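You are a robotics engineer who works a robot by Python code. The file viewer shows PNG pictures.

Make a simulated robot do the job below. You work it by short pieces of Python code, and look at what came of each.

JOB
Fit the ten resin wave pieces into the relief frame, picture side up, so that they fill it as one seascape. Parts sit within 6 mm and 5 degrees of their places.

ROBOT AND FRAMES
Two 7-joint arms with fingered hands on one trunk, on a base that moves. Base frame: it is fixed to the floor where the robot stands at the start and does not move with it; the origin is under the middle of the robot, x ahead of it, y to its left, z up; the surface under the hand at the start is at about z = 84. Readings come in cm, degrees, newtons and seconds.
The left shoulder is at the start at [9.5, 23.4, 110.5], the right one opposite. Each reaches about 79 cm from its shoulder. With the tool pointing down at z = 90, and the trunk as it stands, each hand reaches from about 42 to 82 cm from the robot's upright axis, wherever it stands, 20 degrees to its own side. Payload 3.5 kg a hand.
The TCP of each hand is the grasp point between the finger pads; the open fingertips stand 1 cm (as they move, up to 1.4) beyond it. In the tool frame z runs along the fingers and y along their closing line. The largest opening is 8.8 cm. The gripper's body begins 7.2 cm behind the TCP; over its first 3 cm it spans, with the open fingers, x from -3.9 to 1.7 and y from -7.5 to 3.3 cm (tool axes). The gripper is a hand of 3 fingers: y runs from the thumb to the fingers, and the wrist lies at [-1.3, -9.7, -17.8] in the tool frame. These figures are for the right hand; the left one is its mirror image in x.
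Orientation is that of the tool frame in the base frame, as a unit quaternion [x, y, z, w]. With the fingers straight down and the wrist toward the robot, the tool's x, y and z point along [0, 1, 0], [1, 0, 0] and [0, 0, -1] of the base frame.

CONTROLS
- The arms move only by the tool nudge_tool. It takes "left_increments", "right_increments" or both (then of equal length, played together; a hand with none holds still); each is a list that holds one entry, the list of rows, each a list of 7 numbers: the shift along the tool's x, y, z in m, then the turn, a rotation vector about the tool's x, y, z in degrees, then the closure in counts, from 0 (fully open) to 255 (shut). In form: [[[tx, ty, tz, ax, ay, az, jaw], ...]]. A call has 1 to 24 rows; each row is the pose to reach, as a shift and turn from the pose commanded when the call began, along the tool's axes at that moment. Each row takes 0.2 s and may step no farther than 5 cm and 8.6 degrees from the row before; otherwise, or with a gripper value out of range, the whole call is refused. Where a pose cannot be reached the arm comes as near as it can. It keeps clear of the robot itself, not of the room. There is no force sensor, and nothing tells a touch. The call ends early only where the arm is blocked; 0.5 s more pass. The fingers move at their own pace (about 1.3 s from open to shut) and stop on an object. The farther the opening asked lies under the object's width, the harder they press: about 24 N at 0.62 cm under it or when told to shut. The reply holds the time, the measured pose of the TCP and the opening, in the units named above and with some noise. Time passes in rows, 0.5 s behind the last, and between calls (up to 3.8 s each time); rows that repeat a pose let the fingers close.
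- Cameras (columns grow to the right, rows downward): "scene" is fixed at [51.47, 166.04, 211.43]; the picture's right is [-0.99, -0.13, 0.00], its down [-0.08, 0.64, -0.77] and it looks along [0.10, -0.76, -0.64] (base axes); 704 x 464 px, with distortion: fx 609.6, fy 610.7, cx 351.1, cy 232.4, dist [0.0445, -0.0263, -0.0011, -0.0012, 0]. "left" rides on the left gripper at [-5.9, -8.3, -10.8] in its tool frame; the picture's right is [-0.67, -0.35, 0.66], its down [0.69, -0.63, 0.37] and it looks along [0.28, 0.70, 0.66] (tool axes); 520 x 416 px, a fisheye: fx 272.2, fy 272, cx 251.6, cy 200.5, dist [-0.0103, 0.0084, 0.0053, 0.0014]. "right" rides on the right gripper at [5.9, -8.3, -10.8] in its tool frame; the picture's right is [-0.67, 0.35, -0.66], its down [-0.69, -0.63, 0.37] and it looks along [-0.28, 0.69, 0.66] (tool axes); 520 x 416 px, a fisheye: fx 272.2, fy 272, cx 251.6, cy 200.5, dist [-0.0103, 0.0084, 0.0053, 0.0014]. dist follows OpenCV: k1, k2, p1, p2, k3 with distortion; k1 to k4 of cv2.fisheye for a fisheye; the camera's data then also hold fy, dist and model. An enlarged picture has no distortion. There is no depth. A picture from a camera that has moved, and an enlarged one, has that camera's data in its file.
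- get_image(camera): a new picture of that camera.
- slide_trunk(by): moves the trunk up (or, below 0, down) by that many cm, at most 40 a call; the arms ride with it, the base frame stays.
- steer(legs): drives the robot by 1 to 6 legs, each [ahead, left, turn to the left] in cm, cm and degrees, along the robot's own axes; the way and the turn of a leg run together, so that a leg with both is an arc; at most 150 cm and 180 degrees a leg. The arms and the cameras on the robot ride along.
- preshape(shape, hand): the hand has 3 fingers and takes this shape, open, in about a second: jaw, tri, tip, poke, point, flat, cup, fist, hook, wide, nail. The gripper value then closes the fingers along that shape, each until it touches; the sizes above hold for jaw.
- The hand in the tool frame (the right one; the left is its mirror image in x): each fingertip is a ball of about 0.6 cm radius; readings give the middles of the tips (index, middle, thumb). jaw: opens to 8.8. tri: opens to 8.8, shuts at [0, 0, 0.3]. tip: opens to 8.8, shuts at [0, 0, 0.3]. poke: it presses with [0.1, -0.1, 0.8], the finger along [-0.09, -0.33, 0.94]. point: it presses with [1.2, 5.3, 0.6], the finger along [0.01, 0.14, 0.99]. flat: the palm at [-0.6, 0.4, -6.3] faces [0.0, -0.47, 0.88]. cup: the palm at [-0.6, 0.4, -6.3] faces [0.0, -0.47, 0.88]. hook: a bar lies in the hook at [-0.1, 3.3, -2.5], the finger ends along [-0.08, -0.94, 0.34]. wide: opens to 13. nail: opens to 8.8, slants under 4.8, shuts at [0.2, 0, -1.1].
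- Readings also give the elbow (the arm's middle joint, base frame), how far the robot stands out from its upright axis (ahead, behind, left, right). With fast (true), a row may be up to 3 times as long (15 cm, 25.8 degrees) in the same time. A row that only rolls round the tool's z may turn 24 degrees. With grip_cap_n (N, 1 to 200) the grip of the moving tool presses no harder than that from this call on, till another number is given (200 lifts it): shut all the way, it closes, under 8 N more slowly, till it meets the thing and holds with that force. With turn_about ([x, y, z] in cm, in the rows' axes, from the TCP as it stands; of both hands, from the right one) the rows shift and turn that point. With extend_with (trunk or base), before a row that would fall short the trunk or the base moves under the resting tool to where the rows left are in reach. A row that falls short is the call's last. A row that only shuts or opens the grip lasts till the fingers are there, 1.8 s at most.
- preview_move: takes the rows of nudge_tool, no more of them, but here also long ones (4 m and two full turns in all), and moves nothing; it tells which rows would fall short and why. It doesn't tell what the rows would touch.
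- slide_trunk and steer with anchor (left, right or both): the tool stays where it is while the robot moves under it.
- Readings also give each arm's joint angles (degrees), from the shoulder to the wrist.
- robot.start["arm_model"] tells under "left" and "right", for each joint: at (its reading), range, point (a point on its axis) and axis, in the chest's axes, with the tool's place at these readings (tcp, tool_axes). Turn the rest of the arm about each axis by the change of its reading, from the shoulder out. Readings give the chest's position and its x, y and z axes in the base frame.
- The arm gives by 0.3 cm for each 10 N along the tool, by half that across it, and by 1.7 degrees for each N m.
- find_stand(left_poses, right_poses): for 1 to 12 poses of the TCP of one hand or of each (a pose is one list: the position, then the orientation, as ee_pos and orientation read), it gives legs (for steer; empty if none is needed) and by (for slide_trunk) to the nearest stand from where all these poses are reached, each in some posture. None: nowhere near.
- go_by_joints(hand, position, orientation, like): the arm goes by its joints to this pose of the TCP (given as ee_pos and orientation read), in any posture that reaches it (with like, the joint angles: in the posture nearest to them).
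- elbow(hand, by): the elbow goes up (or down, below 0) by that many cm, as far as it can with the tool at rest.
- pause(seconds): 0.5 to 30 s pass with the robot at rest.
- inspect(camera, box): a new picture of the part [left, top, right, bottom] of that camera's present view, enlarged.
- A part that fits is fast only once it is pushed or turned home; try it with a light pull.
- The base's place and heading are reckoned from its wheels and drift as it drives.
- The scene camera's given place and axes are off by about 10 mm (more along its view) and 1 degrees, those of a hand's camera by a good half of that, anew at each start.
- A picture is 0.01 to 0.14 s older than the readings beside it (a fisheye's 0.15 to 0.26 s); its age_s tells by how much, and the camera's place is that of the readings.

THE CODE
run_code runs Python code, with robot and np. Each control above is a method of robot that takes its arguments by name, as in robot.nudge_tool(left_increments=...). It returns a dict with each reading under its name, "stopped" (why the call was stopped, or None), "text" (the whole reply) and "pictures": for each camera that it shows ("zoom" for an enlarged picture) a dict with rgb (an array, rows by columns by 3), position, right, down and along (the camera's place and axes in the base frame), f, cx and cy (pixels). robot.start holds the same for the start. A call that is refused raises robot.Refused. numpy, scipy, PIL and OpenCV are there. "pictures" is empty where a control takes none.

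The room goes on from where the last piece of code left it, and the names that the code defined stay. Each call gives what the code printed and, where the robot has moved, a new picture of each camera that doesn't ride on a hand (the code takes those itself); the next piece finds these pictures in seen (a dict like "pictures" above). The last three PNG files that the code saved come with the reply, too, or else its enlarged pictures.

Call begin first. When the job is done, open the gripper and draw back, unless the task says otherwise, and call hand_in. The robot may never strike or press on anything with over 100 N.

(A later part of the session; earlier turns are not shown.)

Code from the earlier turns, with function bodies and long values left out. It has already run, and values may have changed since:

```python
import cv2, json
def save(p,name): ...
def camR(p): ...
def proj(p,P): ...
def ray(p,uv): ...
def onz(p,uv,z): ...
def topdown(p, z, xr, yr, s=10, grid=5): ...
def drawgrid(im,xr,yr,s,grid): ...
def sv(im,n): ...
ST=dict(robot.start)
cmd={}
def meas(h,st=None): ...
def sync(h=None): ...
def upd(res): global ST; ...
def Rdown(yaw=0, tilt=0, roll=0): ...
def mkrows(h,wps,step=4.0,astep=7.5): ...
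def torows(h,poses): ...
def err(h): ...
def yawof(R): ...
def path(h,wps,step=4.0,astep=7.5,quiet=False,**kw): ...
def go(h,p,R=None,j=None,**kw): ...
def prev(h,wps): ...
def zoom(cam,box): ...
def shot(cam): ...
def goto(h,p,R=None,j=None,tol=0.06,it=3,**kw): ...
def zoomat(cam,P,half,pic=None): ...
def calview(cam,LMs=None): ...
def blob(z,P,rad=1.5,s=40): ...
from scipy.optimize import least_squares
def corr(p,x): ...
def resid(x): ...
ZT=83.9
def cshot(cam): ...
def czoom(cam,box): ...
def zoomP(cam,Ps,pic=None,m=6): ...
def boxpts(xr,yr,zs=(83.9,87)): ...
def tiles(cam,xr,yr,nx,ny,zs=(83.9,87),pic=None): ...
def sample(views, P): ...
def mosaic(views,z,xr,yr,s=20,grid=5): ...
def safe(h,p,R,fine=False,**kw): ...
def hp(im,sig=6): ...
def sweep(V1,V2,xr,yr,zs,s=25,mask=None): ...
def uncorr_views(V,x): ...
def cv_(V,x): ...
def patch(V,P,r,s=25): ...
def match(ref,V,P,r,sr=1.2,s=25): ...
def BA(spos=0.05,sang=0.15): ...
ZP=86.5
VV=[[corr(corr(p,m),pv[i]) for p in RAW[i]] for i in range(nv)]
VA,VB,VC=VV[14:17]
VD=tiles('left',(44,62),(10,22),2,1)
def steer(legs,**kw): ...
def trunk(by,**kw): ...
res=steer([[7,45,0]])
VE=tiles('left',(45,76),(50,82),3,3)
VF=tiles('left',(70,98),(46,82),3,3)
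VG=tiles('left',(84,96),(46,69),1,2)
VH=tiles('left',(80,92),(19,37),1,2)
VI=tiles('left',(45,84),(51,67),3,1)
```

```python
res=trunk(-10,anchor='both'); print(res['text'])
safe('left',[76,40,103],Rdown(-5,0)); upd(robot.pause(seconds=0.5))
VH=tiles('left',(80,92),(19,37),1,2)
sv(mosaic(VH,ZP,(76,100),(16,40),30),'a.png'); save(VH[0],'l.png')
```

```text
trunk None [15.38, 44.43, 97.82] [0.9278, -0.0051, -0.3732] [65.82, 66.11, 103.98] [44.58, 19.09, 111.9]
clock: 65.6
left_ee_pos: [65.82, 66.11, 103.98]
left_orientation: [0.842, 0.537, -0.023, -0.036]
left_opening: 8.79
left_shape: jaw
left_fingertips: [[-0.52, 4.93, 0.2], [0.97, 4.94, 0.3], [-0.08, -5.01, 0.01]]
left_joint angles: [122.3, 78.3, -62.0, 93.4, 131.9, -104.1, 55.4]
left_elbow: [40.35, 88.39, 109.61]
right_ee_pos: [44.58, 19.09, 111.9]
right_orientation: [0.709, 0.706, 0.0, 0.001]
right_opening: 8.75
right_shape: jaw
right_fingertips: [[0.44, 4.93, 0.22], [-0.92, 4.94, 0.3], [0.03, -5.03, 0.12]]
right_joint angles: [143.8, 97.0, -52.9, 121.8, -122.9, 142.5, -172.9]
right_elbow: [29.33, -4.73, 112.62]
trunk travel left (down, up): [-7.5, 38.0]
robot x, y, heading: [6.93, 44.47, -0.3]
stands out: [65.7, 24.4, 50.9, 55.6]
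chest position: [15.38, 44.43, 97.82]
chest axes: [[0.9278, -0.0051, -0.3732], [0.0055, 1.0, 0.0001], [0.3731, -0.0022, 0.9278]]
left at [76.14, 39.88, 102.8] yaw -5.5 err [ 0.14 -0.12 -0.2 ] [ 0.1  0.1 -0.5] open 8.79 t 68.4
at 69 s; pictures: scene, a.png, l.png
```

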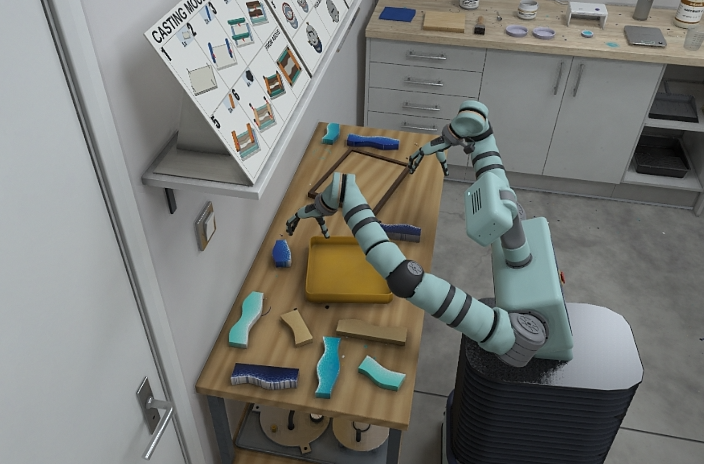

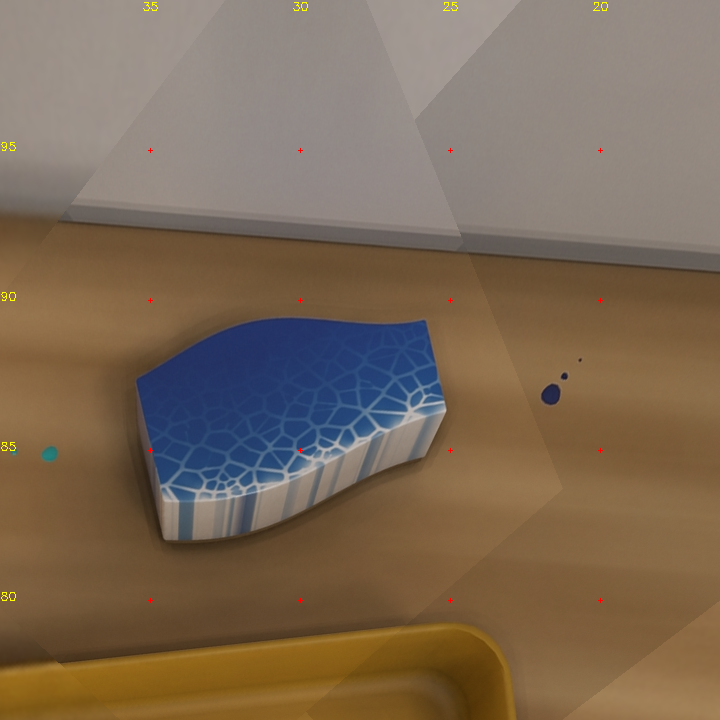

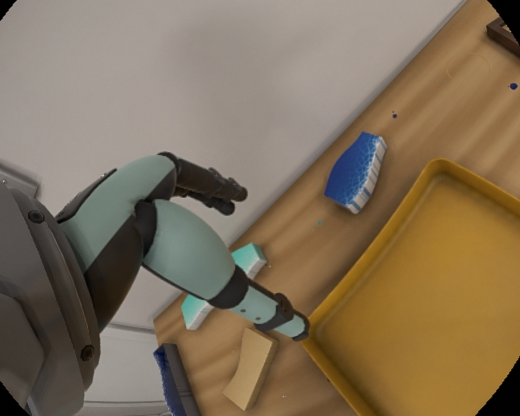

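```python
safe('right',[50,16,102],Rdown(0))
safe('left',[72,26,100],Rdown(15,0)); upd(robot.pause(seconds=0.5))
VJ=tiles('left',(80,92),(19,37),1,1)
zs=np.arange(84.5,88,0.05)
for nm,V1,V2,xr,yr in [('blueS',VH,VJ,(85.5,87.5),(28,32)),('navyL',VE,VF,(74.5,77),(74.5,76.5)),('tealL',VE,VI,(65.3,67.5),(63,69)),('tealL',VE,VF,(66.3,67.5),(75,78)),('turqS',VE,VI,(50,55),(70.5,72)),
   ('turqL',VF,VI,(89,91),(50,58)),('sandS',VF,VI,(75,77),(57,60)),('sandS',VE,VI,(73.5,75),(60.5,62)),('sandL',VE,VI,(52,63),(57,58.5)),('navyS',VD,VV[2],(52,58),(14.5,17)),('navyS',VD,VA,(52,58),(14.5,17)),('blueL',VA,VB,(57,72),(-38,-35.7)),('tealS',VA,VB,(80.5,82.5),(-45,-37)),('table',VE,VI,(53,59),(61,66))]:
    zz=zs if nm!='table' else zs-1.5
    o=sweep(V1,V2,xr,yr,zz); print(nm,zz[o.argmax()].round(2),o.max().round(2))
```

```text
right at [49.87, 16.49, 101.98] yaw -0.2 err [-0.13  0.49 -0.02] [ 0.   0.  -0.2] open 8.79 t 70.3
NOT left hand would fall short: row 1 (row 1: the arm would meet the robot's body; short by 8.4 cm and 12.0 degrees; no clear posture reaches the last pose from here; it does with the base 7.1 cm ahead and -7.1 to the left; it does with the tool turned by [-15.0, -26.0, 0.0] degrees about the base axes; with extend_with the robot looks for a place from which the rows are in reach)
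blueS 85.95 0.98
navyL 85.55 0.24
tealL 86.35 0.5
tealL 86.1 0.24
turqS 86.15 0.61
turqL 85.95 0.78
sandS 85.55 0.71
sandS 84.5 0.18
sandL 85.85 0.13
navyS 86.8 0.24
navyS 86.75 0.61
blueL 86.6 0.9
tealS 86.35 0.94
table 83.95 0.57
at 71 s; pictures: scene, 243_zoom.png
```

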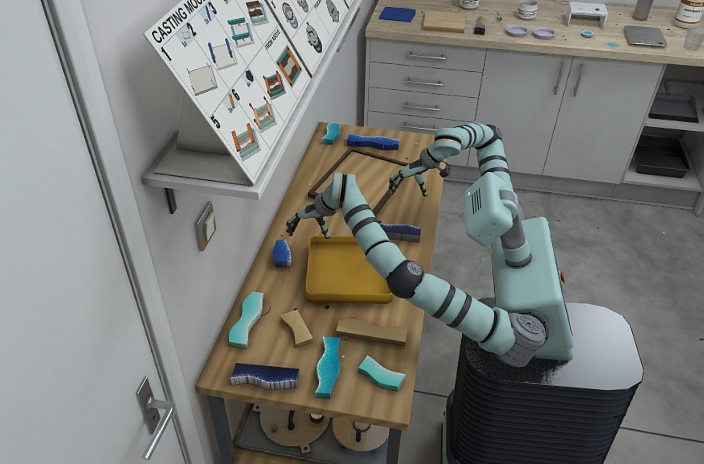

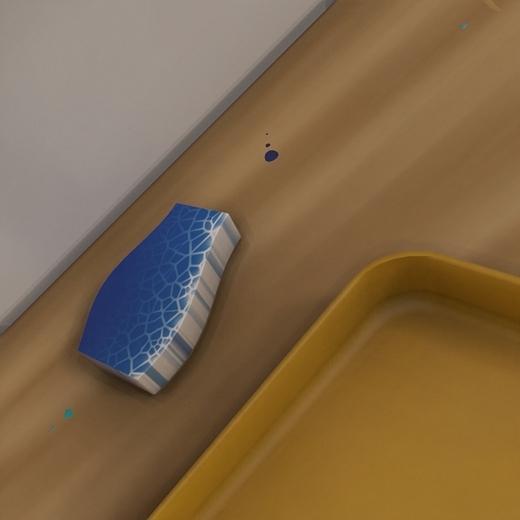

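```python
TH={'navy':2.9,'blue':2.65,'teal':2.4,'turq':2.15,'sand':1.9}
C0={'navyS':(VD,[(44.67,14.3),(58.4,13.3),(58.5,17.67),(44.8,18.1)]),
'navyL':(VF,[(89.68,78.28),(73.48,77.16),(73.48,73.32),(89.72,73.48)]),
'blueL':(VB,[(54.68,-38.18),(74.55,-40.41),(74.77,-35.45),(54.8,-35.0)]),
'blueS':(VH,[(83.43,34.57),(86.37,25.13),(89.3,25.8),(87.33,35.43)]),
'tealS':(VB,[(82.95,-47.59),(84.41,-35.32),(80.09,-35.05),(79.18,-47.27)]),
'tealL':(VE,[(68.96,61.8),(68.12,79.0),(64.48,78.96),(64.4,61.8)]),
'turqS':(VI,[(46.96,70.84),(56.8,66.32),(58.6,70.44),(48.6,74.68)]),
'turqL':(VF,[(88.36,66.84),(88.24,48.56),(91.32,48.32),(92.92,66.52)]),
'sandS':(VI,[(71.41,62.14),(77.18,53.09),(81.27,55.59),(75.32,64.64)]),
'sandL':(VI,[(65.73,59.0),(47.73,60.32),(47.36,55.64),(65.45,55.18)])}
def R2(a): a=np.radians(a); return np.array([[np.cos(a),-np.sin(a)],[np.sin(a),np.cos(a)]])
def local_img(V,o,ang,z,ur,vr,s=50):
    us=np.arange(ur[0],ur[1]-1e-6,1/s); vs=np.arange(vr[1],vr[0]+1e-6,-1/s)
    U,W=np.meshgrid(us,vs); XY=np.stack([U,W],-1)@R2(ang).T+np.array(o)
    return sample(V,np.concatenate([XY,np.full(U.shape+(1,),z)],-1))
PC={}
for k,(V,c) in C0.items():
    z=ZT+TH[k[:4]]; c=np.array(c,float); cam=V[0]['position']
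    if k=='turqS': cam=VE[0]['position']
    c=cam[:2]+(c-cam[:2])*(cam[2]-z)/(cam[2]-86.5)
    v=(c[3]-c[0])+(c[2]-c[1]); ang=np.degrees(np.arctan2(v[1],v[0]))-90
    if k[:4]=='navy': d=c[2]-c[3]; ang=np.degrees(np.arctan2(d[1],d[0]))
    if k[:4]=='sand': d=c[1]-c[0]; ang=np.degrees(np.arctan2(d[1],d[0]))
    o=c.mean(0); PC[k]=dict(V=V,o=o,ang=ang,z=z,c=(c-o)@R2(ang))
    print(k,o.round(2),round(ang,1),PC[k]['c'].round(2).tolist())
def pimg(k,s=30):
    p=PC[k]; im=local_img(p['V'],p['o'],p['ang'],p['z'],(-11,11),(-4,4),s).copy()
    cv2.putText(im,k,(2,14),0,0.5,(255,255,0),1)
    for u in range(-10,11):
        for v in range(-3,4): cv2.circle(im,(int((u+11)*s),int((4-v)*s)),1 if u%5 or v else 2,(255,0,0),-1)
    return im
rows=[('navyL','navyS'),('blueL','blueS'),('tealL','tealS'),('turqL','turqS'),('sandL','sandS')]
sv(np.vstack([np.hstack([pimg(a),pimg(b)]) for a,b in rows]),'a.png')
```

```text
navyS [51.58 15.93] -1.8 [[-6.81, -1.74], [6.82, -2.31], [6.78, 2.02], [-6.8, 2.02]]
navyL [81.5  75.54] -179.4 [[-8.03, -2.61], [8.01, -1.66], [8.04, 2.14], [-8.02, 2.14]]
blueL [ 64.67 -37.23] -2.4 [[-9.96, -1.34], [9.96, -2.73], [9.97, 2.22], [-9.97, 1.84]]
blueS [86.57 30.24] -77.4 [[-4.92, -2.15], [4.92, -1.34], [4.91, 1.66], [-4.91, 1.84]]
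tealS [ 81.88 -41.45] 85.8 [[-6.21, -1.76], [6.21, -2.33], [6.17, 2.03], [-6.17, 2.05]]
tealL [66.58 70.37] -269.7 [[-8.66, -2.44], [8.66, -1.68], [8.64, 1.98], [-8.64, 2.15]]
turqS [52.75 70.54] -23.4 [[-5.49, -2.08], [5.49, -2.32], [5.51, 2.24], [-5.51, 2.16]]
turqL [90.48 57.31] -94.2 [[-9.27, -2.56], [9.27, -1.33], [9.28, 1.81], [-9.28, 2.08]]
sandS [76.77 58.75] -57.5 [[-5.51, -2.41], [5.47, -2.41], [5.56, 2.49], [-5.52, 2.34]]
sandL [56.58 57.39] 175.8 [[-9.24, -2.18], [9.23, -2.18], [9.26, 2.62], [-9.24, 1.74]]
at 71 s; pictures: a.png
```

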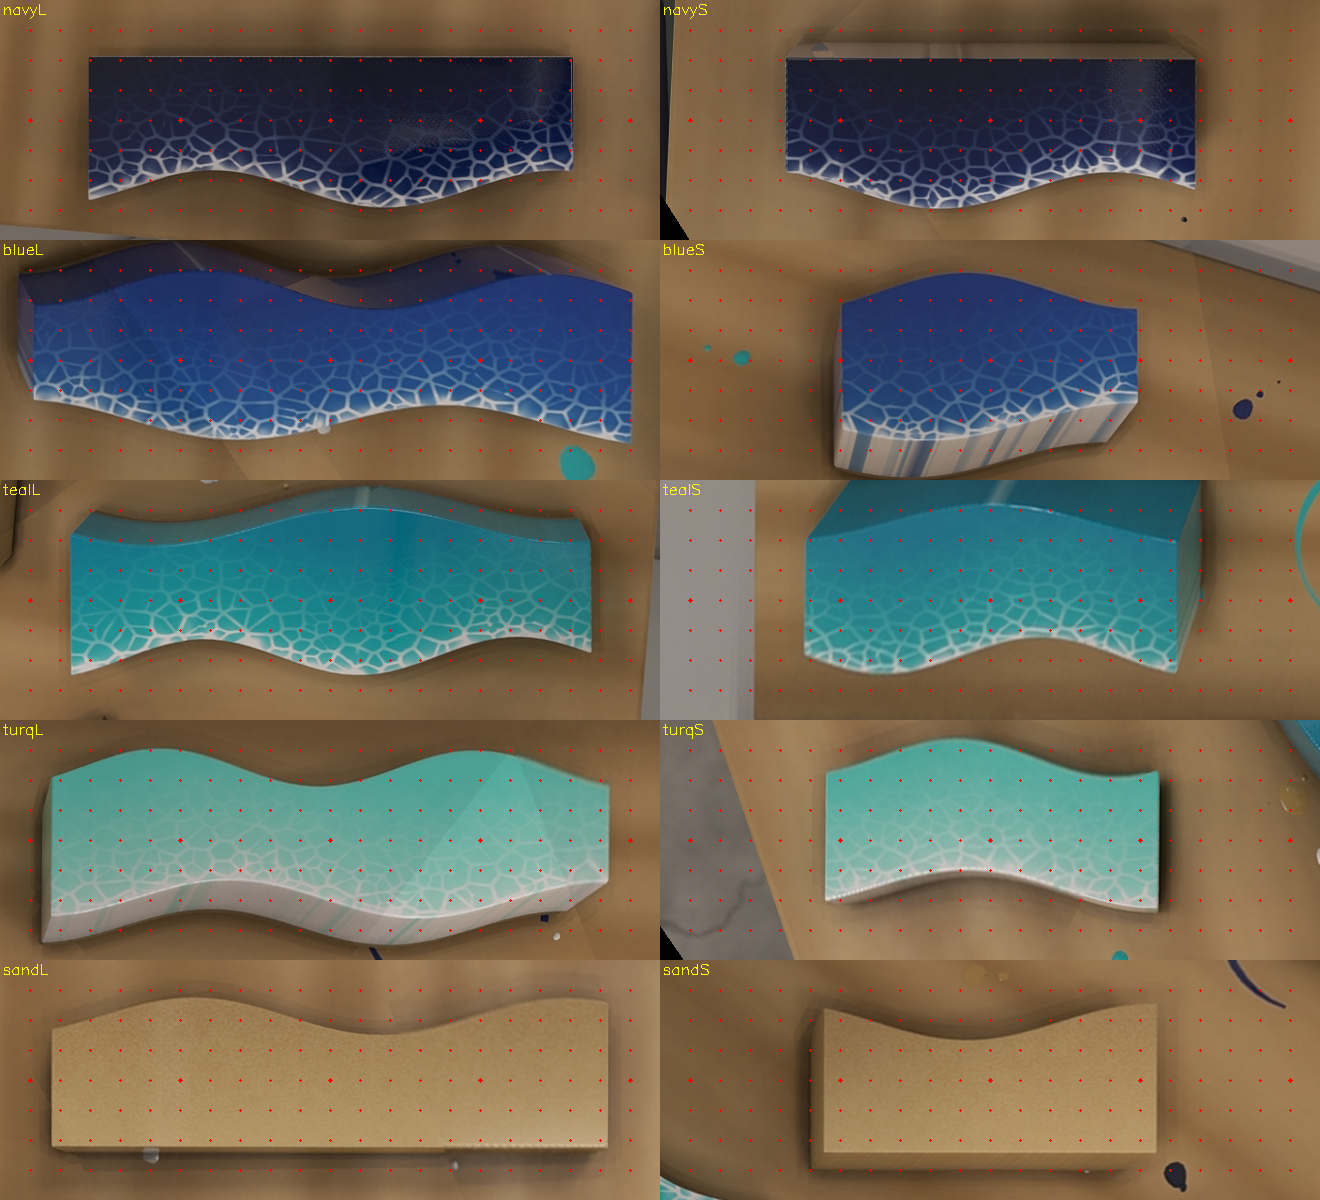

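```python
from scipy.ndimage import map_coordinates, gaussian_filter1d
INIT={'navyL':(((-3.9,-1.65),(1.7,-2.9)),2.14),'navyS':(((4.0,-1.72),(-1.7,-2.95)),2.02),
'blueL':(((4.0,-1.47),(-2.8,-2.65)),((-4.4,2.95),(1.2,1.7))),'blueS':(((4.8,-1.4),(-2.4,-2.7)),((-0.8,2.92),(4.9,1.7))),
'tealL':(((-4.1,-1.3),(1.0,-2.48)),((1.2,3.07),(-5.8,1.85))),'tealS':(((1.7,-1.25),(-3.5,-2.45)),((0.4,3.17),(-6.6,2.0))),
'turqL':(((-3.3,-1.35),(2.9,-2.6)),((-5.6,3.05),(-0.4,1.8))),'turqS':(((-0.6,-1.05),(5.5,-2.3)),((-1.1,3.37),(4.2,2.15))),
'sandL':(-2.2,((-4.5,2.78),(1.8,1.5))),'sandS':(-2.41,((5.5,2.55),(-0.7,1.35)))}
def wave(q,u): return q[0]+q[1]*np.cos(2*np.pi*(u-q[2])/q[3])+q[4]*u
def initq(e):
    if np.isscalar(e): return np.array([e,0,0,10,0.])
    (u1,v1),(u2,v2)=e; return np.array([(v1+v2)/2,(v1-v2)/2,u1,2*abs(u1-u2),0])
def edge_off(im,s,ur,vr,pts,nrm,w=0.16):
    ts=np.arange(-w-0.1,w+0.1,0.01); P=pts[:,None,:]+nrm[:,None,:]*ts[None,:,None]
    rr=(vr[1]-P[...,1])*s; cc=(P[...,0]-ur[0])*s
    pr=np.stack([map_coordinates(im[...,c].astype(float),[rr,cc],order=1) for c in range(3)],-1)
    pr=gaussian_filter1d(pr,1.0,axis=0)
    g=np.linalg.norm(gaussian_filter1d(pr,3,axis=1,order=1),axis=-1); g[:,np.abs(ts)>w]=0
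    return ts[g.argmax(1)]
for k,p in PC.items():
    s=60; ur=(-11,11); vr=(-4,4); im=local_img(p['V'],p['o'],p['ang'],p['z'],ur,vr,s); c=p['c']
    L=(c[1,0]+c[2,0]-c[0,0]-c[3,0])/4; us=np.arange(-L+0.2,L-0.2,0.1); p['q']=[]
    for e in INIT[k]:
        q=initq(e)
        for w in (0.16,0.09):
            pts=np.stack([us,wave(q,us)],-1); off=edge_off(im,s,ur,vr,pts,np.tile([0,1.],(len(us),1)),w); vv=pts[:,1]+off
            fr=[0,4] if np.isscalar(e) else [0,1,2,3]
            def f(x):
                qq=q.copy(); qq[fr]=x; return wave(qq,us)-vv
            r_=least_squares(f,q[fr],loss='cauchy',f_scale=0.02); q[fr]=r_.x
        p['q'].append(q); p.setdefault('rms',[]).append(np.median(np.abs(r_.fun)))
    ends=[]
    for sg in (-1,1):
        vs=np.arange(wave(p['q'][0],sg*L)+0.2,wave(p['q'][1],sg*L)-0.2,0.1); pts=np.stack([np.full_like(vs,sg*L),vs],-1)
        ends.append(sg*L+np.median(edge_off(im,s,ur,vr,pts,np.tile([1.,0],(len(vs),1)),0.12)))
    p['ends']=ends
    print(k,'len %.2f'%(ends[1]-ends[0]),np.round(ends,2),p['q'][0].round(2),p['q'][1].round(2),'w %.2f'%(p['q'][1][0]-p['q'][0][0]),np.round(p['rms'][-2:],3))
```

```text
navyS len 13.63 [-6.81  6.82] [-2.33  0.61  4.02 11.39  0.  ] [ 2.06  0.    0.   10.   -0.  ] w 4.39 [0.001 0.002]
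navyL len 16.06 [-8.06  8.01] [-2.28  0.62 -3.92 11.48  0.  ] [ 2.1  0.   0.  10.  -0. ] w 4.39 [0.001 0.   ]
blueL len 19.92 [-9.89 10.03] [-2.07  0.58  3.7  13.38  0.  ] [ 2.35  0.64 -4.33 12.04  0.  ] w 4.42 [0.011 0.014]
blueS len 9.85 [-4.95  4.9 ] [-2.06  0.63  4.84 14.17  0.  ] [ 2.32  0.6  -0.8  11.16  0.  ] w 4.38 [0.003 0.001]
tealS len 12.40 [-6.18  6.22] [-1.84  0.61  1.65 10.39  0.  ] [ 2.63  0.6   0.01 13.55  0.  ] w 4.47 [0.009 0.002]
tealL len 17.34 [-8.66  8.69] [-1.89  0.6  -4.18 10.22  0.  ] [ 2.48  0.63  1.2  14.34  0.  ] w 4.37 [0.01  0.011]
turqS len 11.11 [-5.5   5.61] [-1.63  0.63 -0.86 12.77  0.  ] [ 2.76  0.63 -1.15 10.65  0.  ] w 4.39 [0.004 0.002]
turqL len 18.58 [-9.29  9.28] [-1.97  0.63 -3.4  12.75  0.  ] [ 2.41  0.61 -5.58 10.4   0.  ] w 4.38 [0.009 0.012]
sandS len 11.10 [-5.56  5.54] [-2.41  0.    0.   10.   -0.  ] [ 1.94  0.6   5.34 12.22  0.  ] w 4.35 [0. 0.]
sandL len 18.55 [-9.29  9.25] [-2.22  0.    0.   10.   -0.  ] [ 2.14  0.62 -4.55 12.5   0.  ] w 4.36 [0.    0.009]
at 71 s; pictures: none, as the robot has not moved
```

```python
FO=np.array([66.55,-11.65]); FA=-109.6   # U axis heading (to the robot's right), V away from robot
def corner_sheet(V,z,o,ang,hu=15.1,hv=11.2,s=80):
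    row=[]
    for su,sv_ in [(-1,1),(1,1),(-1,-1),(1,-1)]:
        ur=(su*hu-2,su*hu+2); vr=(sv_*hv-2,sv_*hv+2)
        im=local_img(V,o,ang,z,ur,vr,s); im=np.clip(im.astype(float)**0.75*4.6,0,255).astype(np.uint8)
        for t in np.arange(-1.5,1.6,0.5):
            cv2.line(im,(int((2+t)*s),0),(int((2+t)*s),8 if t else 25),(255,0,0),1); cv2.line(im,(0,int((2+t)*s)),(8 if t else 25,int((2+t)*s)),(255,0,0),1)
        cv2.drawMarker(im,(2*s,2*s),(0,255,0),cv2.MARKER_CROSS,12,1)
        row.append(im)
    return np.hstack(row)
sv(np.vstack([corner_sheet(V,86.1,FO,FA) for V in (VA,VB,VV[10])]),'a.png')
for V in (VA,VB,VV[10]): print((V[0]['position'][:2]-FO)@R2(FA),V[0]['position'][2])
```

```text
[-12.224 -10.208] 120.9802976550435
[ 14.519 -14.419] 116.01710283145107
[ 11.1   -10.845] 117.52666696861256
at 71 s; pictures: a.png
```

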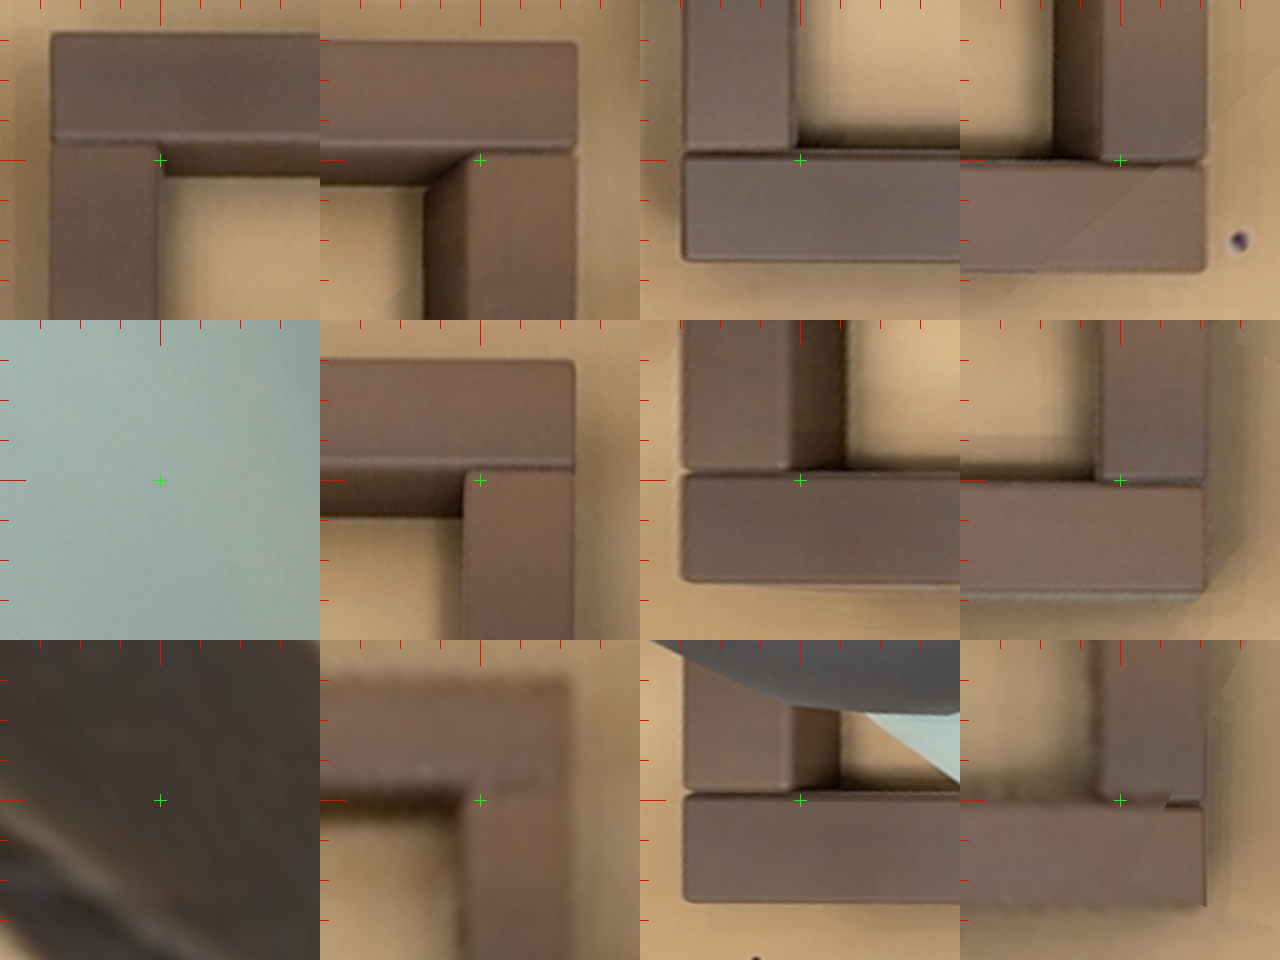

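```python
ZR=86.1; ZF=85.4
FR=np.r_[FO+R2(FA)@np.array([-0.12,0.10]),FA-0.23]
# piece models, recentred: u=0 mid-length, v=0 mid-band
for k,p in PC.items():
    if 'L' in p: continue
    uc=np.mean(p['ends']); vc=(p['q'][0][0]+p['q'][1][0])/2
    p['L']=(p['ends'][1]-p['ends'][0])/2
    for q in p['q']: q[0]+=q[4]*uc-vc; q[2]-=uc
    p['o']=p['o']+R2(p['ang'])@np.array([uc,vc]); p['pose']=np.r_[p['o'],p['ang']]; p['th']=TH[k[:4]]
    p['tex']=local_img(p['V'],p['o'],p['ang'],p['z'],(-11,11),(-4,4),30)
    u=np.linspace(-p['L'],p['L'],400); lo,hi=wave(p['q'][0],u),wave(p['q'][1],u); w=hi-lo
    p['com']=np.array([(u*w).sum()/w.sum(),((hi+lo)/2*w).sum()/w.sum()])
def outline(k,d=0.15,m=0.15):
    p=PC[k]; L=p['L']; pts=[]; nr=[]
    u=np.arange(-L+m,L-m+1e-6,d)
    for q,sg in ((p['q'][0],-1),(p['q'][1],1)):
        sl=(wave(q,u+0.01)-wave(q,u-0.01))/0.02; n=np.stack([-sl,np.ones_like(sl)],-1)*sg
        pts.append(np.stack([u,wave(q,u)],-1)); nr.append(n/np.linalg.norm(n,axis=1,keepdims=True))
    for sg in(-1,1):
        v=np.arange(wave(p['q'][0],sg*L)+m,wave(p['q'][1],sg*L)-m,d*0.6); pts.append(np.stack([np.full_like(v,sg*L),v],-1)); nr.append(np.tile([sg,0.],(len(v),1)))
    return np.vstack(pts),np.vstack(nr)
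def poly(k):
    p=PC[k]; u=np.linspace(-p['L'],p['L'],80)
    return np.vstack([np.stack([u,wave(p['q'][0],u)],-1),np.stack([u,wave(p['q'][1],u)],-1)[::-1]])
def tf(pose,P): return np.asarray(P)@R2(pose[2]).T+pose[:2]
def itf(pose,P): return (np.asarray(P)-pose[:2])@R2(pose[2])
def wrap(a): return (a+180)%360-180
def comp(a,b): return np.r_[tf(a,b[:2]),wrap(a[2]+b[2])]
def rel(a,b): return np.r_[itf(a,b[:2]),wrap(b[2]-a[2])]
BANDS=[('sandL','sandS'),('turqS','turqL'),('tealL','tealS'),('blueS','blueL'),('navyL','navyS')]
NOM={}
for i,(a,b) in enumerate(BANDS):
    sl=30-2*PC[a]['L']-2*PC[b]['L']
    NOM[a]=np.array([-15+sl/3+PC[a]['L'],-9+4.5*i,0]); NOM[b]=np.array([15-sl/3-PC[b]['L'],-9+4.5*i,0])
def profiles(V,P,N,zz,ts):
    Q=P[:,None,:]+N[:,None,:]*ts[None,:,None]
    return sample(V,np.concatenate([Q,np.broadcast_to(np.asarray(zz,float).reshape(-1,1,1),Q.shape[:2]+(1,))],-1)).astype(float)
def edgefit(V,pose,pts,nr,zz,wins=(0.3,0.15,0.08),valid=None,score=None,prior=0.02):
    pose=np.array(pose,float); zz=np.broadcast_to(zz,(len(pts),)).astype(float)
    for w in wins:
        P=tf(pose,pts); N=nr@R2(pose[2]).T; ts=np.arange(-w-0.12,w+0.121,0.01)
        pr=profiles(V,P,N,zz,ts); ok=pr.sum(-1).min(1)>0
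        d=gaussian_filter1d(gaussian_filter1d(pr,0.7,axis=0),3,axis=1,order=1)
        g=np.linalg.norm(d,axis=-1) if score is None else score(d); g[:,np.abs(ts)>w]=0
        off=ts[g.argmax(1)]; ok&=(g.max(1)>0.5)&(np.abs(off)<w-0.011)
        if valid is not None: ok&=valid(pose)
        if ok.sum()<10: return pose,dict(n=0,inl=0,ok=ok,res=off,P=P,zz=zz,sd=np.ones(3)*9)
        E=P+N*off[:,None]; p0=pose.copy()
        f=lambda x:np.r_[((tf(x,pts[ok])-E[ok])*N[ok]).sum(1),(x-p0)*prior]
        r_=least_squares(f,pose,loss='cauchy',f_scale=max(0.025,w/4)); pose=r_.x
    res=((tf(pose,pts)-E)*N).sum(1); inl=ok&(np.abs(res)<0.05)
    c=pts[inl]; n=nr[inl]; J=np.c_[n,np.radians(c[:,0]*n[:,1]-c[:,1]*n[:,0])]
    sd=np.sqrt(np.diag(np.linalg.inv(J.T@J+1e-6*np.eye(3))))*0.1
    return pose,dict(n=int(ok.sum()),inl=int(inl.sum()),ok=inl,res=res,P=E,zz=zz,sd=sd)
def coarse(V,pose,pts,nr,z,rng=1.5,arng=4,s=15):
    R=np.abs(pts).max(0)+rng+1.5; ur=(-R[0],R[0]); vr=(-R[1],R[1])
    im=local_img(V,pose[:2],pose[2],z,ur,vr,s).astype(np.float32); im=cv2.GaussianBlur(im,(0,0),1.0)
    gu=cv2.Sobel(im,cv2.CV_32F,1,0)/8; gv=-cv2.Sobel(im,cv2.CV_32F,0,1)/8; best=(-1,)
    D=np.arange(-int(rng*s),int(rng*s)+1)
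    for a in np.arange(-arng,arng+0.01,0.5):
        P=pts@R2(a).T; N=nr@R2(a).T; c=np.round((P[:,0]-ur[0])*s).astype(int); r=np.round((vr[1]-P[:,1])*s).astype(int)
        acc=np.zeros((len(D),len(D)))
        for ci,ri,n in zip(c,r,N):
            sl=(slice(ri+D[0],ri+D[-1]+1),slice(ci+D[0],ci+D[-1]+1))
            if ri+D[0]<0 or ci+D[0]<0 or gu[sl].shape[:2]!=acc.shape: continue
            acc+=np.minimum(np.linalg.norm(gu[sl]*n[0]+gv[sl]*n[1],axis=-1),10)
        i,j=np.unravel_index(acc.argmax(),acc.shape)
        if acc[i,j]>best[0]: best=(acc[i,j],np.array([D[j]/s,-D[i]/s,a]))
    return comp(pose,best[1])
def fitpiece(V,k,pose,z,rng=0,arng=4,wins=(0.25,0.15,0.08),quiet=False,occ=None):
    pts,nr=outline(k); pose=np.array(pose,float)
    if rng: pose=coarse(V,pose,pts[::2],nr[::2],z,rng,arng)
    val=None if occ is None else (lambda ps:~occ(np.c_[tf(ps,pts),np.full(len(pts),z)]))
    pose,info=edgefit(V,pose,pts,nr,z,wins,valid=val)
    if not quiet: print(k,pose.round(2),'inl %d/%d/%d'%(info['inl'],info['n'],len(pts)),'sd',info['sd'].round(2))
    return pose,info
def framepts(pose,cam,inner=True,bottom=False):
    c=itf(pose,cam[:2]); pts=[];nr=[];zz=[]
    for ax,h,ho in((0,15,11.25),(1,11.25,15)):
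        for sg in(-1,1):
            for off,out in((0,-1),(1.4,1)):
                if out<0 and not inner: continue
                t=np.arange(-ho-off+0.3,ho+off-0.3,0.25); P=np.zeros((len(t),2)); P[:,ax]=sg*(h+off); P[:,1-ax]=t
                n=np.zeros(2); n[ax]=sg*out
                facing=(c[ax]-sg*(h+off))*n[ax]>0
                if facing and out>0 and not bottom: continue
                z=(ZF if out<0 else ZT) if facing else ZR-0.03
                pts.append(P); nr.append(np.tile(n,(len(t),1))); zz.append(np.full(len(t),z))
    return np.vstack(pts),np.vstack(nr),np.concatenate(zz)
def fitframe(V,pose,rng=0,wins=(0.3,0.15,0.08),inner=True,bottom=False,occ=None,quiet=False):
    pose=np.array(pose,float); pts,nr,zz=framepts(pose,V[0]['position'],inner,bottom)
    if rng: t=zz>86; pose=coarse(V,pose,pts[t],nr[t],ZR,rng,2)
    val=None if occ is None else (lambda ps:~occ(np.c_[tf(ps,pts),zz]))
    pose,info=edgefit(V,pose,pts,nr,zz,wins,valid=val,score=lambda d:np.maximum(0,d.sum(-1))/1.7)
    if not quiet: print('frame',pose.round(2),'inl %d/%d/%d'%(info['inl'],info['n'],len(pts)),'sd',info['sd'].round(2))
    return pose,info
def overlay(V,ref,z,ur,vr,s,items=(),infos=(),frame=None):
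    im=local_img(V,ref[:2],ref[2],z,ur,vr,s).copy(); cam=V[0]['position']
    def px(P,zp):
        P=np.asarray(P,float); zp=np.broadcast_to(zp,(len(P),)); Q=cam[:2]+(P-cam[:2])*((cam[2]-z)/(cam[2]-zp))[:,None]
        q=itf(ref,Q); return np.round(np.c_[(q[:,0]-ur[0])*s,(vr[1]-q[:,1])*s]*16).astype(np.int32)
    for k,pose,zp,*col in items: cv2.polylines(im,[px(tf(pose,poly(k)),zp)],True,col[0] if col else (255,0,0),1,cv2.LINE_AA,4)
    if frame is not None:
        for o in(0,1.4): cv2.polylines(im,[px(tf(frame,np.array([[-1,-1],[1,-1],[1,1],[-1,1]])*[15+o,11.25+o]),ZR)],True,(255,255,0),1,cv2.LINE_AA,4)
    for inf in infos:
        for q in px(inf['P'][inf['ok']],inf['zz'][inf['ok']]): cv2.circle(im,tuple(int(a) for a in q),16,(0,255,0),-1,cv2.LINE_AA,4)
    return im
for V in (VA,VB,VC): f_,i_=fitframe(V,FR+[0.5,-0.6,0.7],rng=1.5)
f_,i_=fitframe(VA,FR,bottom=True)
sv(overlay(VA,FR,ZR,(-18,18),(-14,14),30,[(k,comp(FR,NOM[k]),ZR) for k in NOM],[i_],f_),'a.png')
for k,V in (('tealL',VI),('turqS',VE),('sandL',VE),('sandS',VF),('turqL',VI),('blueL',VA),('blueL',VC),('tealS',VA),('navyS',VA)):
    ps,inf=fitpiece(V,k,PC[k]['pose']+[0.5,0.4,2],PC[k]['z'],rng=1.2); print('   ',rel(PC[k]['pose'],ps).round(2))
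```

```text
frame [  66.69  -11.55 -109.85] inl 738/749/868 sd [0.01 0.01 0.03]
frame [  66.75  -11.54 -109.82] inl 396/462/739 sd [0.01 0.01 0.04]
frame [  66.9   -11.58 -109.54] inl 280/351/739 sd [0.01 0.01 0.04]
frame [  66.69  -11.55 -109.85] inl 738/749/868 sd [0.01 0.01 0.03]
tealL [66.35 70.42 90.49] inl 267/285/316 sd [0.01 0.01 0.1 ]
    [ 0.03 -0.07  0.21]
turqS [ 52.96  71.01 -23.41] inl 239/239/239 sd [0.01 0.01 0.15]
    [-0.05 -0.05 -0.04]
sandL [ 56.53  57.42 175.74] inl 315/315/335 sd [0.01 0.01 0.07]
    [ 0.07  0.01 -0.07]
sandS [ 76.7   58.74 -57.69] inl 243/245/247 sd [0.01 0.01 0.14]
    [-0.02  0.17 -0.21]
turqL [ 90.62  57.18 -94.09] inl 184/198/325 sd [0.02 0.01 0.12]
    [ 0.12 -0.07  0.1 ]
blueL [ 64.72 -37.1   -2.69] inl 287/323/350 sd [0.01 0.01 0.08]
    [-0.03 -0.01 -0.3 ]
blueL [ 64.75 -37.08  -2.57] inl 303/322/350 sd [0.01 0.01 0.08]
    [ 0.    0.01 -0.18]
tealS [ 81.48 -41.39  85.72] inl 226/239/249 sd [0.01 0.01 0.14]
    [ 0.01  0.02 -0.1 ]
navyS [51.69 15.76 -1.79] inl 192/239/263 sd [0.01 0.01 0.13]
    [ 0.12 -0.03  0.01]
at 71 s; pictures: a.png
```

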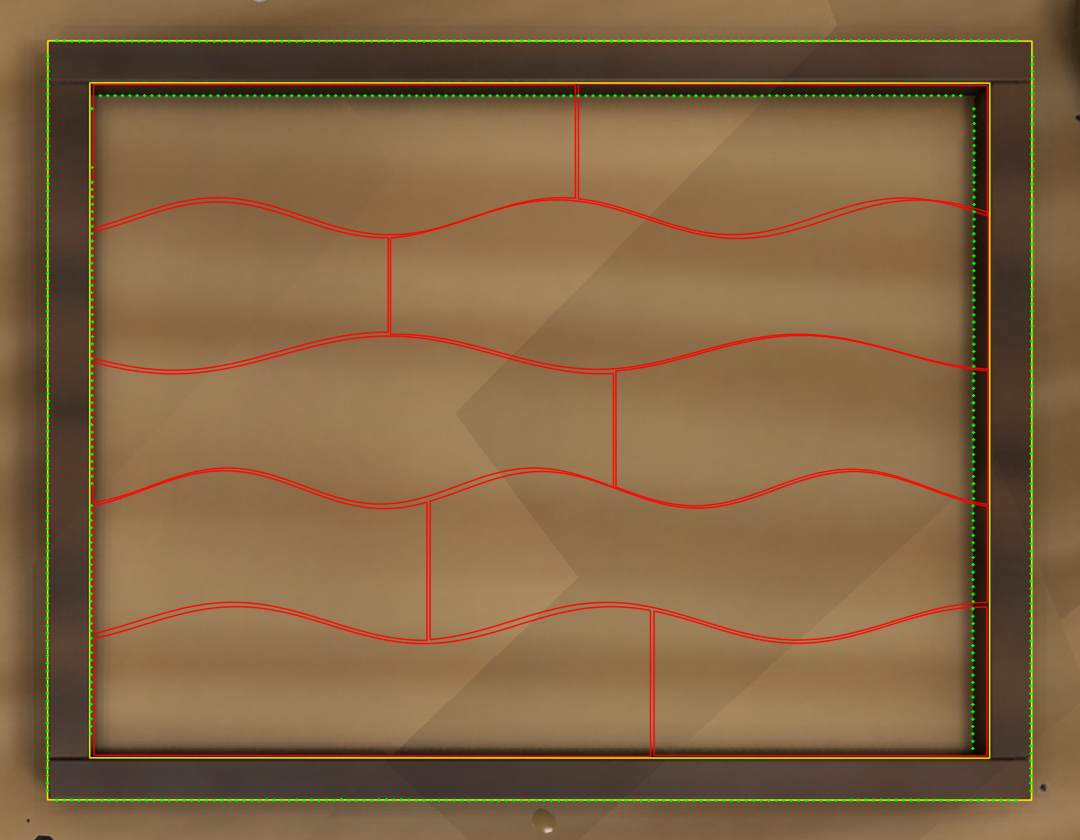

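```python
POSE={k:PC[k]['pose'].copy() for k in PC}
for k,p in PC.items():
    print(k,'com',p['com'].round(2))
    us=p['com'][0]+np.arange(-2,2.1,0.5)
    f=lambda q:np.degrees(np.arctan((wave(q,us+0.01)-wave(q,us-0.01))/0.02)).round(0)
    print('   lo',f(p['q'][0]),'hi',f(p['q'][1]),'w',(wave(p['q'][1],us)-wave(p['q'][0],us)).round(1))
safe('left',[62,55,100],Rdown(-30)); safe('left',[56.5,57.4,96],Rdown(-94))
JT=[]
def setjaw(h,j,n=1,**kw):
    p,R=cmd[h]; return path(h,[(p,R,j)]*n,quiet=True,**kw)
for j in (40,70,100,125,150,70):
    setjaw('left',j); print(j,ST['left_opening'],ST['left_fingertips']); JT.append((j,ST['left_opening'],np.array(ST['left_fingertips'])))
    if j==125: save(cshot('left'),'l2.png')
print(ST['text']); save(cshot('left'),'l.png')
```

```text
navyS com [-0.15  0.01]
   lo [-5.  0.  6. 10. 14. 17. 18. 19. 17.] hi [-0. -0. -0. -0. -0. -0. -0. -0. -0.] w [5.  5.  5.  4.9 4.8 4.7 4.5 4.3 4.2]
navyL com [0.02 0.01]
   lo [-16. -18. -19. -18. -16. -13.  -8.  -3.   2.] hi [-0. -0. -0. -0. -0. -0. -0. -0. -0.] w [4.1 4.2 4.4 4.6 4.7 4.8 4.9 5.  5. ]
blueL com [0.19 0.05]
   lo [ 9. 11. 13. 15. 15. 15. 14. 12. 10.] hi [-18. -18. -18. -16. -13.  -9.  -4.   1.   6.] w [5.  4.8 4.5 4.2 4.  3.7 3.6 3.4 3.4]
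blueS com [-0.35 -0.04]
   lo [-1.  3.  6.  9. 12. 14. 15. 16. 16.] hi [ 15.  11.   6.   1.  -5.  -9. -14. -17. -18.] w [5.4 5.5 5.5 5.5 5.4 5.2 5.  4.7 4.4]
tealS com [-0.12 -0.  ]
   lo [16. 19. 20. 20. 18. 14.  9.  3. -3.] hi [ 13.  11.   8.   4.   1.  -3.  -6.  -9. -12.] w [5.2 5.1 5.  4.9 4.8 4.6 4.5 4.3 4.3]
tealL com [ 0.01 -0.  ]
   lo [-20. -20. -19. -16. -11.  -5.   1.   8.  13.] hi [15. 14. 13. 10.  8.  5.  1. -2. -6.] w [4.4 4.7 5.  5.2 5.4 5.6 5.6 5.6 5.4]
turqS com [-0.02  0.03]
   lo [  9.   5.   1.  -3.  -8. -11. -14. -16. -17.] hi [ 10.   4.  -2.  -8. -13. -17. -20. -20. -20.] w [4.4 4.4 4.4 4.3 4.3 4.2 4.2 4.1 4.1]
turqL com [-0.07  0.04]
   lo [-11. -14. -16. -17. -17. -16. -15. -12.  -9.] hi [-17. -14.  -9.  -2.   4.  10.  15.  18.  20.] w [3.6 3.5 3.6 3.7 3.8 4.  4.3 4.6 4.8]
sandS com [ 0.11 -0.01]
   lo [-0. -0. -0. -0. -0. -0. -0. -0. -0.] hi [-10.  -6.  -1.   3.   8.  11.  14.  16.  17.] w [3.8 3.8 3.7 3.8 3.8 3.9 4.  4.1 4.3]
sandL com [0.05 0.06]
   lo [-0. -0. -0. -0. -0. -0. -0. -0. -0.] hi [-17. -17. -17. -15. -13. -10.  -6.  -1.   3.] w [4.5 4.4 4.2 4.1 3.9 3.8 3.8 3.7 3.8]
left at [61.62, 55.09, 100.23] yaw -29.2 err [-0.38  0.09  0.23] [-0.  -0.   0.8] open 8.79 t 73.1
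left at [56.99, 57.31, 95.97] yaw -94.7 err [ 0.49 -0.09 -0.03] [-0.1 -0.1 -0.7] open 8.79 t 76.1
40 7.21 [[-0.5, 3.97, 0.37], [0.98, 4.24, 0.29], [0.0, -3.77, 0.31]]
70 5.99 [[-0.46, 3.71, 0.3], [0.89, 3.71, 0.29], [0.02, -3.67, 0.22]]
100 5.28 [[-0.4, 3.31, 0.33], [0.89, 3.27, 0.25], [0.0, -3.27, 0.18]]
125 4.24 [[-0.52, 2.8, 0.26], [0.86, 2.82, 0.31], [-0.08, -2.71, 0.22]]
150 3.27 [[-0.47, 2.21, 0.33], [0.86, 2.32, 0.34], [-0.09, -1.99, 0.18]]
70 6.54 [[-0.58, 3.69, 0.39], [0.84, 3.82, 0.36], [-0.02, -3.8, 0.27]]
clock: 81.4
left_ee_pos: [56.99, 57.32, 95.97]
left_orientation: [0.999, -0.04, 0.001, 0.001]
left_opening: 6.54
left_shape: jaw
left_fingertips: [[-0.58, 3.69, 0.39], [0.84, 3.82, 0.36], [-0.02, -3.8, 0.27]]
left_joint angles: [100.0, 71.7, -45.0, 105.1, 152.7, -97.5, -1.7]
left_elbow: [42.96, 88.27, 102.3]
right_ee_pos: [50.02, 16.67, 102.13]
right_orientation: [0.709, 0.706, 0.0, 0.0]
right_opening: 8.79
right_shape: jaw
right_fingertips: [[0.44, 4.93, 0.22], [-0.92, 4.94, 0.3], [0.03, -5.03, 0.12]]
right_joint angles: [121.8, 108.4, -53.5, 132.4, -112.6, 109.3, -158.4]
right_elbow: [25.57, -6.91, 109.12]
left joints allow a turn about the tool's z of: [10.0, -160.0]
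trunk travel left (down, up): [-7.5, 38.0]
robot x, y, heading: [6.93, 44.47, -0.3]
stands out: [57.4, 24.4, 51.2, 58.2]
chest position: [15.28, 44.51, 97.86]
chest axes: [[0.9282, -0.005, -0.372], [0.0056, 1.0, 0.0003], [0.372, -0.0024, 0.9282]]
at 81 s; pictures: scene, l2.png, l.png
```

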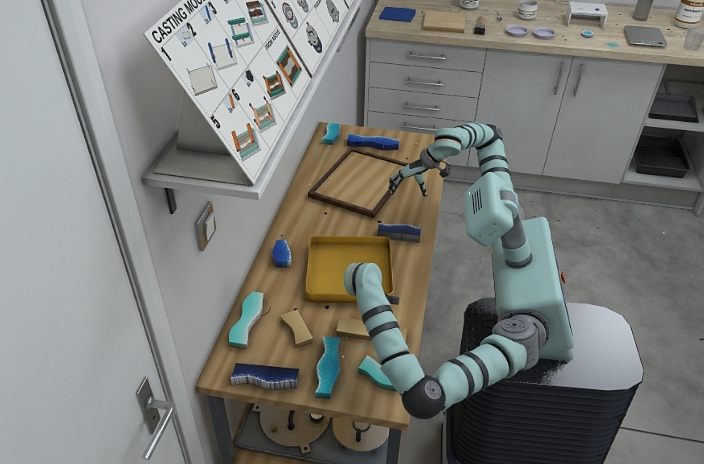

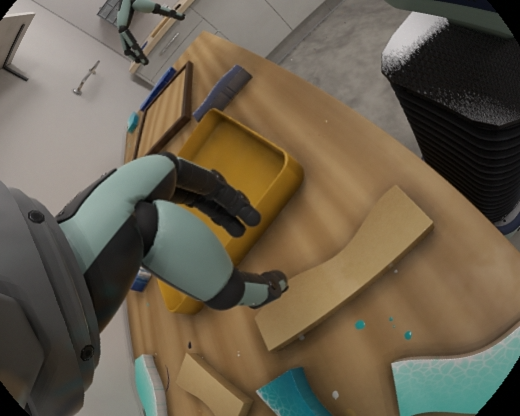

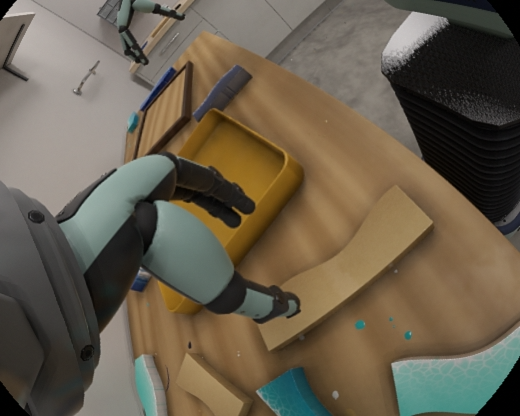

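```python
setjaw('left',125); upd(robot.pause(seconds=0.5))
def tipsW(h):
    p,R=meas(h); return np.array(ST[h+'_fingertips'])@R.T+p
def drawtips(z,h):
    im=z['rgb'].copy()
    for t in tipsW(h):
        d=t-z['position']; d/=np.linalg.norm(d); a=np.cross(d,[0,0,1.]); a/=np.linalg.norm(a); b=np.cross(d,a); th=np.linspace(0,6.283,40)
        uv=proj(z,t+0.6*(np.cos(th)[:,None]*a+np.sin(th)[:,None]*b)); cv2.polylines(im,[np.round(uv*16).astype(np.int32)],True,(255,0,0),1,cv2.LINE_AA,4)
    return im
z=czoom('left',[190,180,310,320]); a=drawtips(z,'left')
rp=cshot('right'); pm,_=meas('left')
z2=zoomP('right',boxpts((pm[0]-6,pm[0]+6),(pm[1]-8,pm[1]+8),(94,104)),rp)
sv(np.hstack([a,z2['rgb'] if z2 else a]),'a.png'); save(rp,'r.png')
```

```text
at 83 s; pictures: scene, a.png, r.png
```

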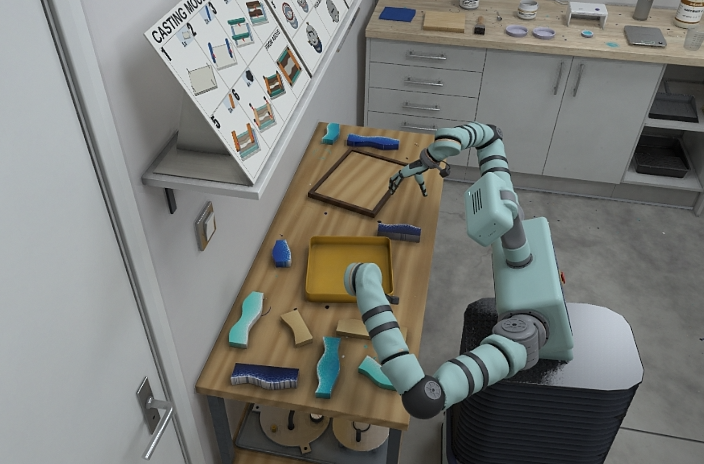

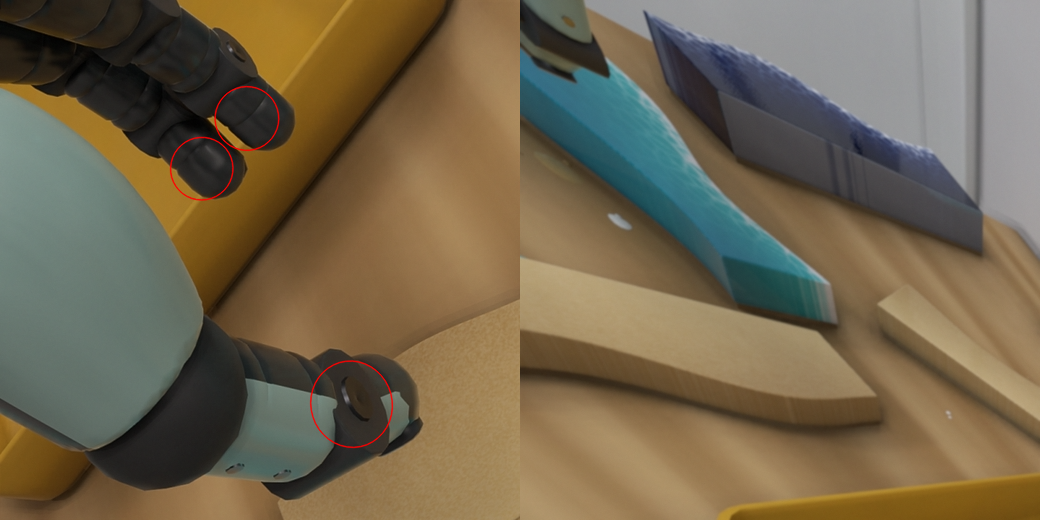

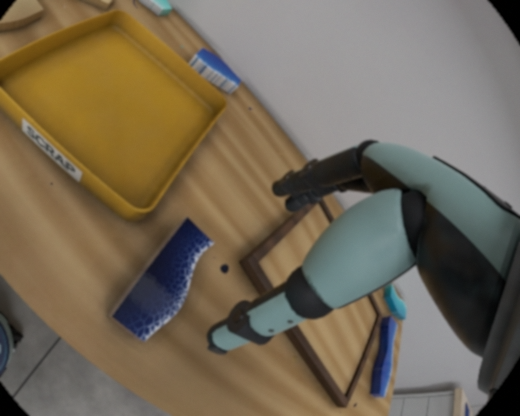

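```python
safe('left',[56.5,57.6,92],Rdown(-20)); goto('left',[56.5,57.6,87.8],Rdown(-4))
print(ST['left_fingertips'])
p0,R0=cmd['left']; zc=ST['left_ee_pos'][2]; log=[]
for i in range(1,18):
    zprev=ST['left_ee_pos'][2]
    go('left',p0-[0,0,0.1*i],R0,quiet=True); zm=ST['left_ee_pos'][2]
    lag=zm-(zc-0.1*i)
    print(round(zc-0.1*i,2),ST['left_ee_pos'],'lag %.2f'%lag,ST['left_fingertips'])
    log.append(lag)
    if i>5 and lag-np.median(log[2:5])>0.17: break
z=czoom('left',[190,180,310,320]); sv(drawtips(z,'left'),'a.png')
go('left',p0+[0,0,2],R0)
```

```text
left at [56.24, 57.66, 91.99] yaw -19.6 err [-0.26  0.06 -0.01] [-0.  -0.2  0.4] open 4.45 t 85.7
left at [56.55, 57.54, 87.81] yaw -3.8 err [ 0.05 -0.06  0.01] [-0.1  0.4  0.2] open 4.45 t 88.2
[[-0.51, 2.83, 0.31], [0.87, 2.79, 0.37], [0.04, -2.92, 0.33]]
87.71 [56.49, 57.61, 87.72] lag 0.01 [[-0.51, 2.83, 0.31], [0.87, 2.79, 0.37], [0.04, -2.92, 0.33]]
87.61 [56.48, 57.6, 87.73] lag 0.12 [[-0.51, 2.83, 0.31], [0.87, 2.79, 0.37], [0.04, -2.92, 0.33]]
87.51 [56.46, 57.63, 87.59] lag 0.08 [[-0.51, 2.83, 0.31], [0.87, 2.79, 0.37], [0.04, -2.92, 0.33]]
87.41 [56.46, 57.72, 87.39] lag -0.02 [[-0.51, 2.83, 0.31], [0.87, 2.79, 0.37], [0.04, -2.92, 0.33]]
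87.31 [56.36, 57.76, 87.31] lag 0.00 [[-0.51, 2.83, 0.31], [0.87, 2.79, 0.37], [0.04, -2.92, 0.33]]
87.21 [56.28, 57.7, 87.31] lag 0.10 [[-0.51, 2.83, 0.31], [0.87, 2.79, 0.37], [0.04, -2.92, 0.33]]
87.11 [56.45, 57.57, 87.19] lag 0.08 [[-0.51, 2.83, 0.31], [0.87, 2.79, 0.37], [0.04, -2.92, 0.33]]
87.01 [56.38, 57.73, 87.05] lag 0.04 [[-0.51, 2.83, 0.31], [0.87, 2.79, 0.37], [0.04, -2.92, 0.33]]
86.91 [56.5, 57.65, 86.94] lag 0.03 [[-0.51, 2.83, 0.31], [0.87, 2.79, 0.37], [0.04, -2.92, 0.33]]
86.81 [56.5, 57.7, 86.89] lag 0.08 [[-0.51, 2.83, 0.31], [0.87, 2.79, 0.37], [0.04, -2.92, 0.33]]
86.71 [56.44, 57.7, 86.82] lag 0.11 [[-0.51, 2.83, 0.31], [0.87, 2.79, 0.37], [0.04, -2.92, 0.33]]
86.61 [56.43, 57.71, 86.8] lag 0.19 [[-0.51, 2.83, 0.31], [0.87, 2.79, 0.37], [0.04, -2.92, 0.33]]
left at [56.44, 57.4, 89.66] yaw -4.0 err [-0.06 -0.2  -0.14] [-0.4  0.3  0. ] open 4.44 t 94.5
at 94 s; pictures: scene, a.png
```

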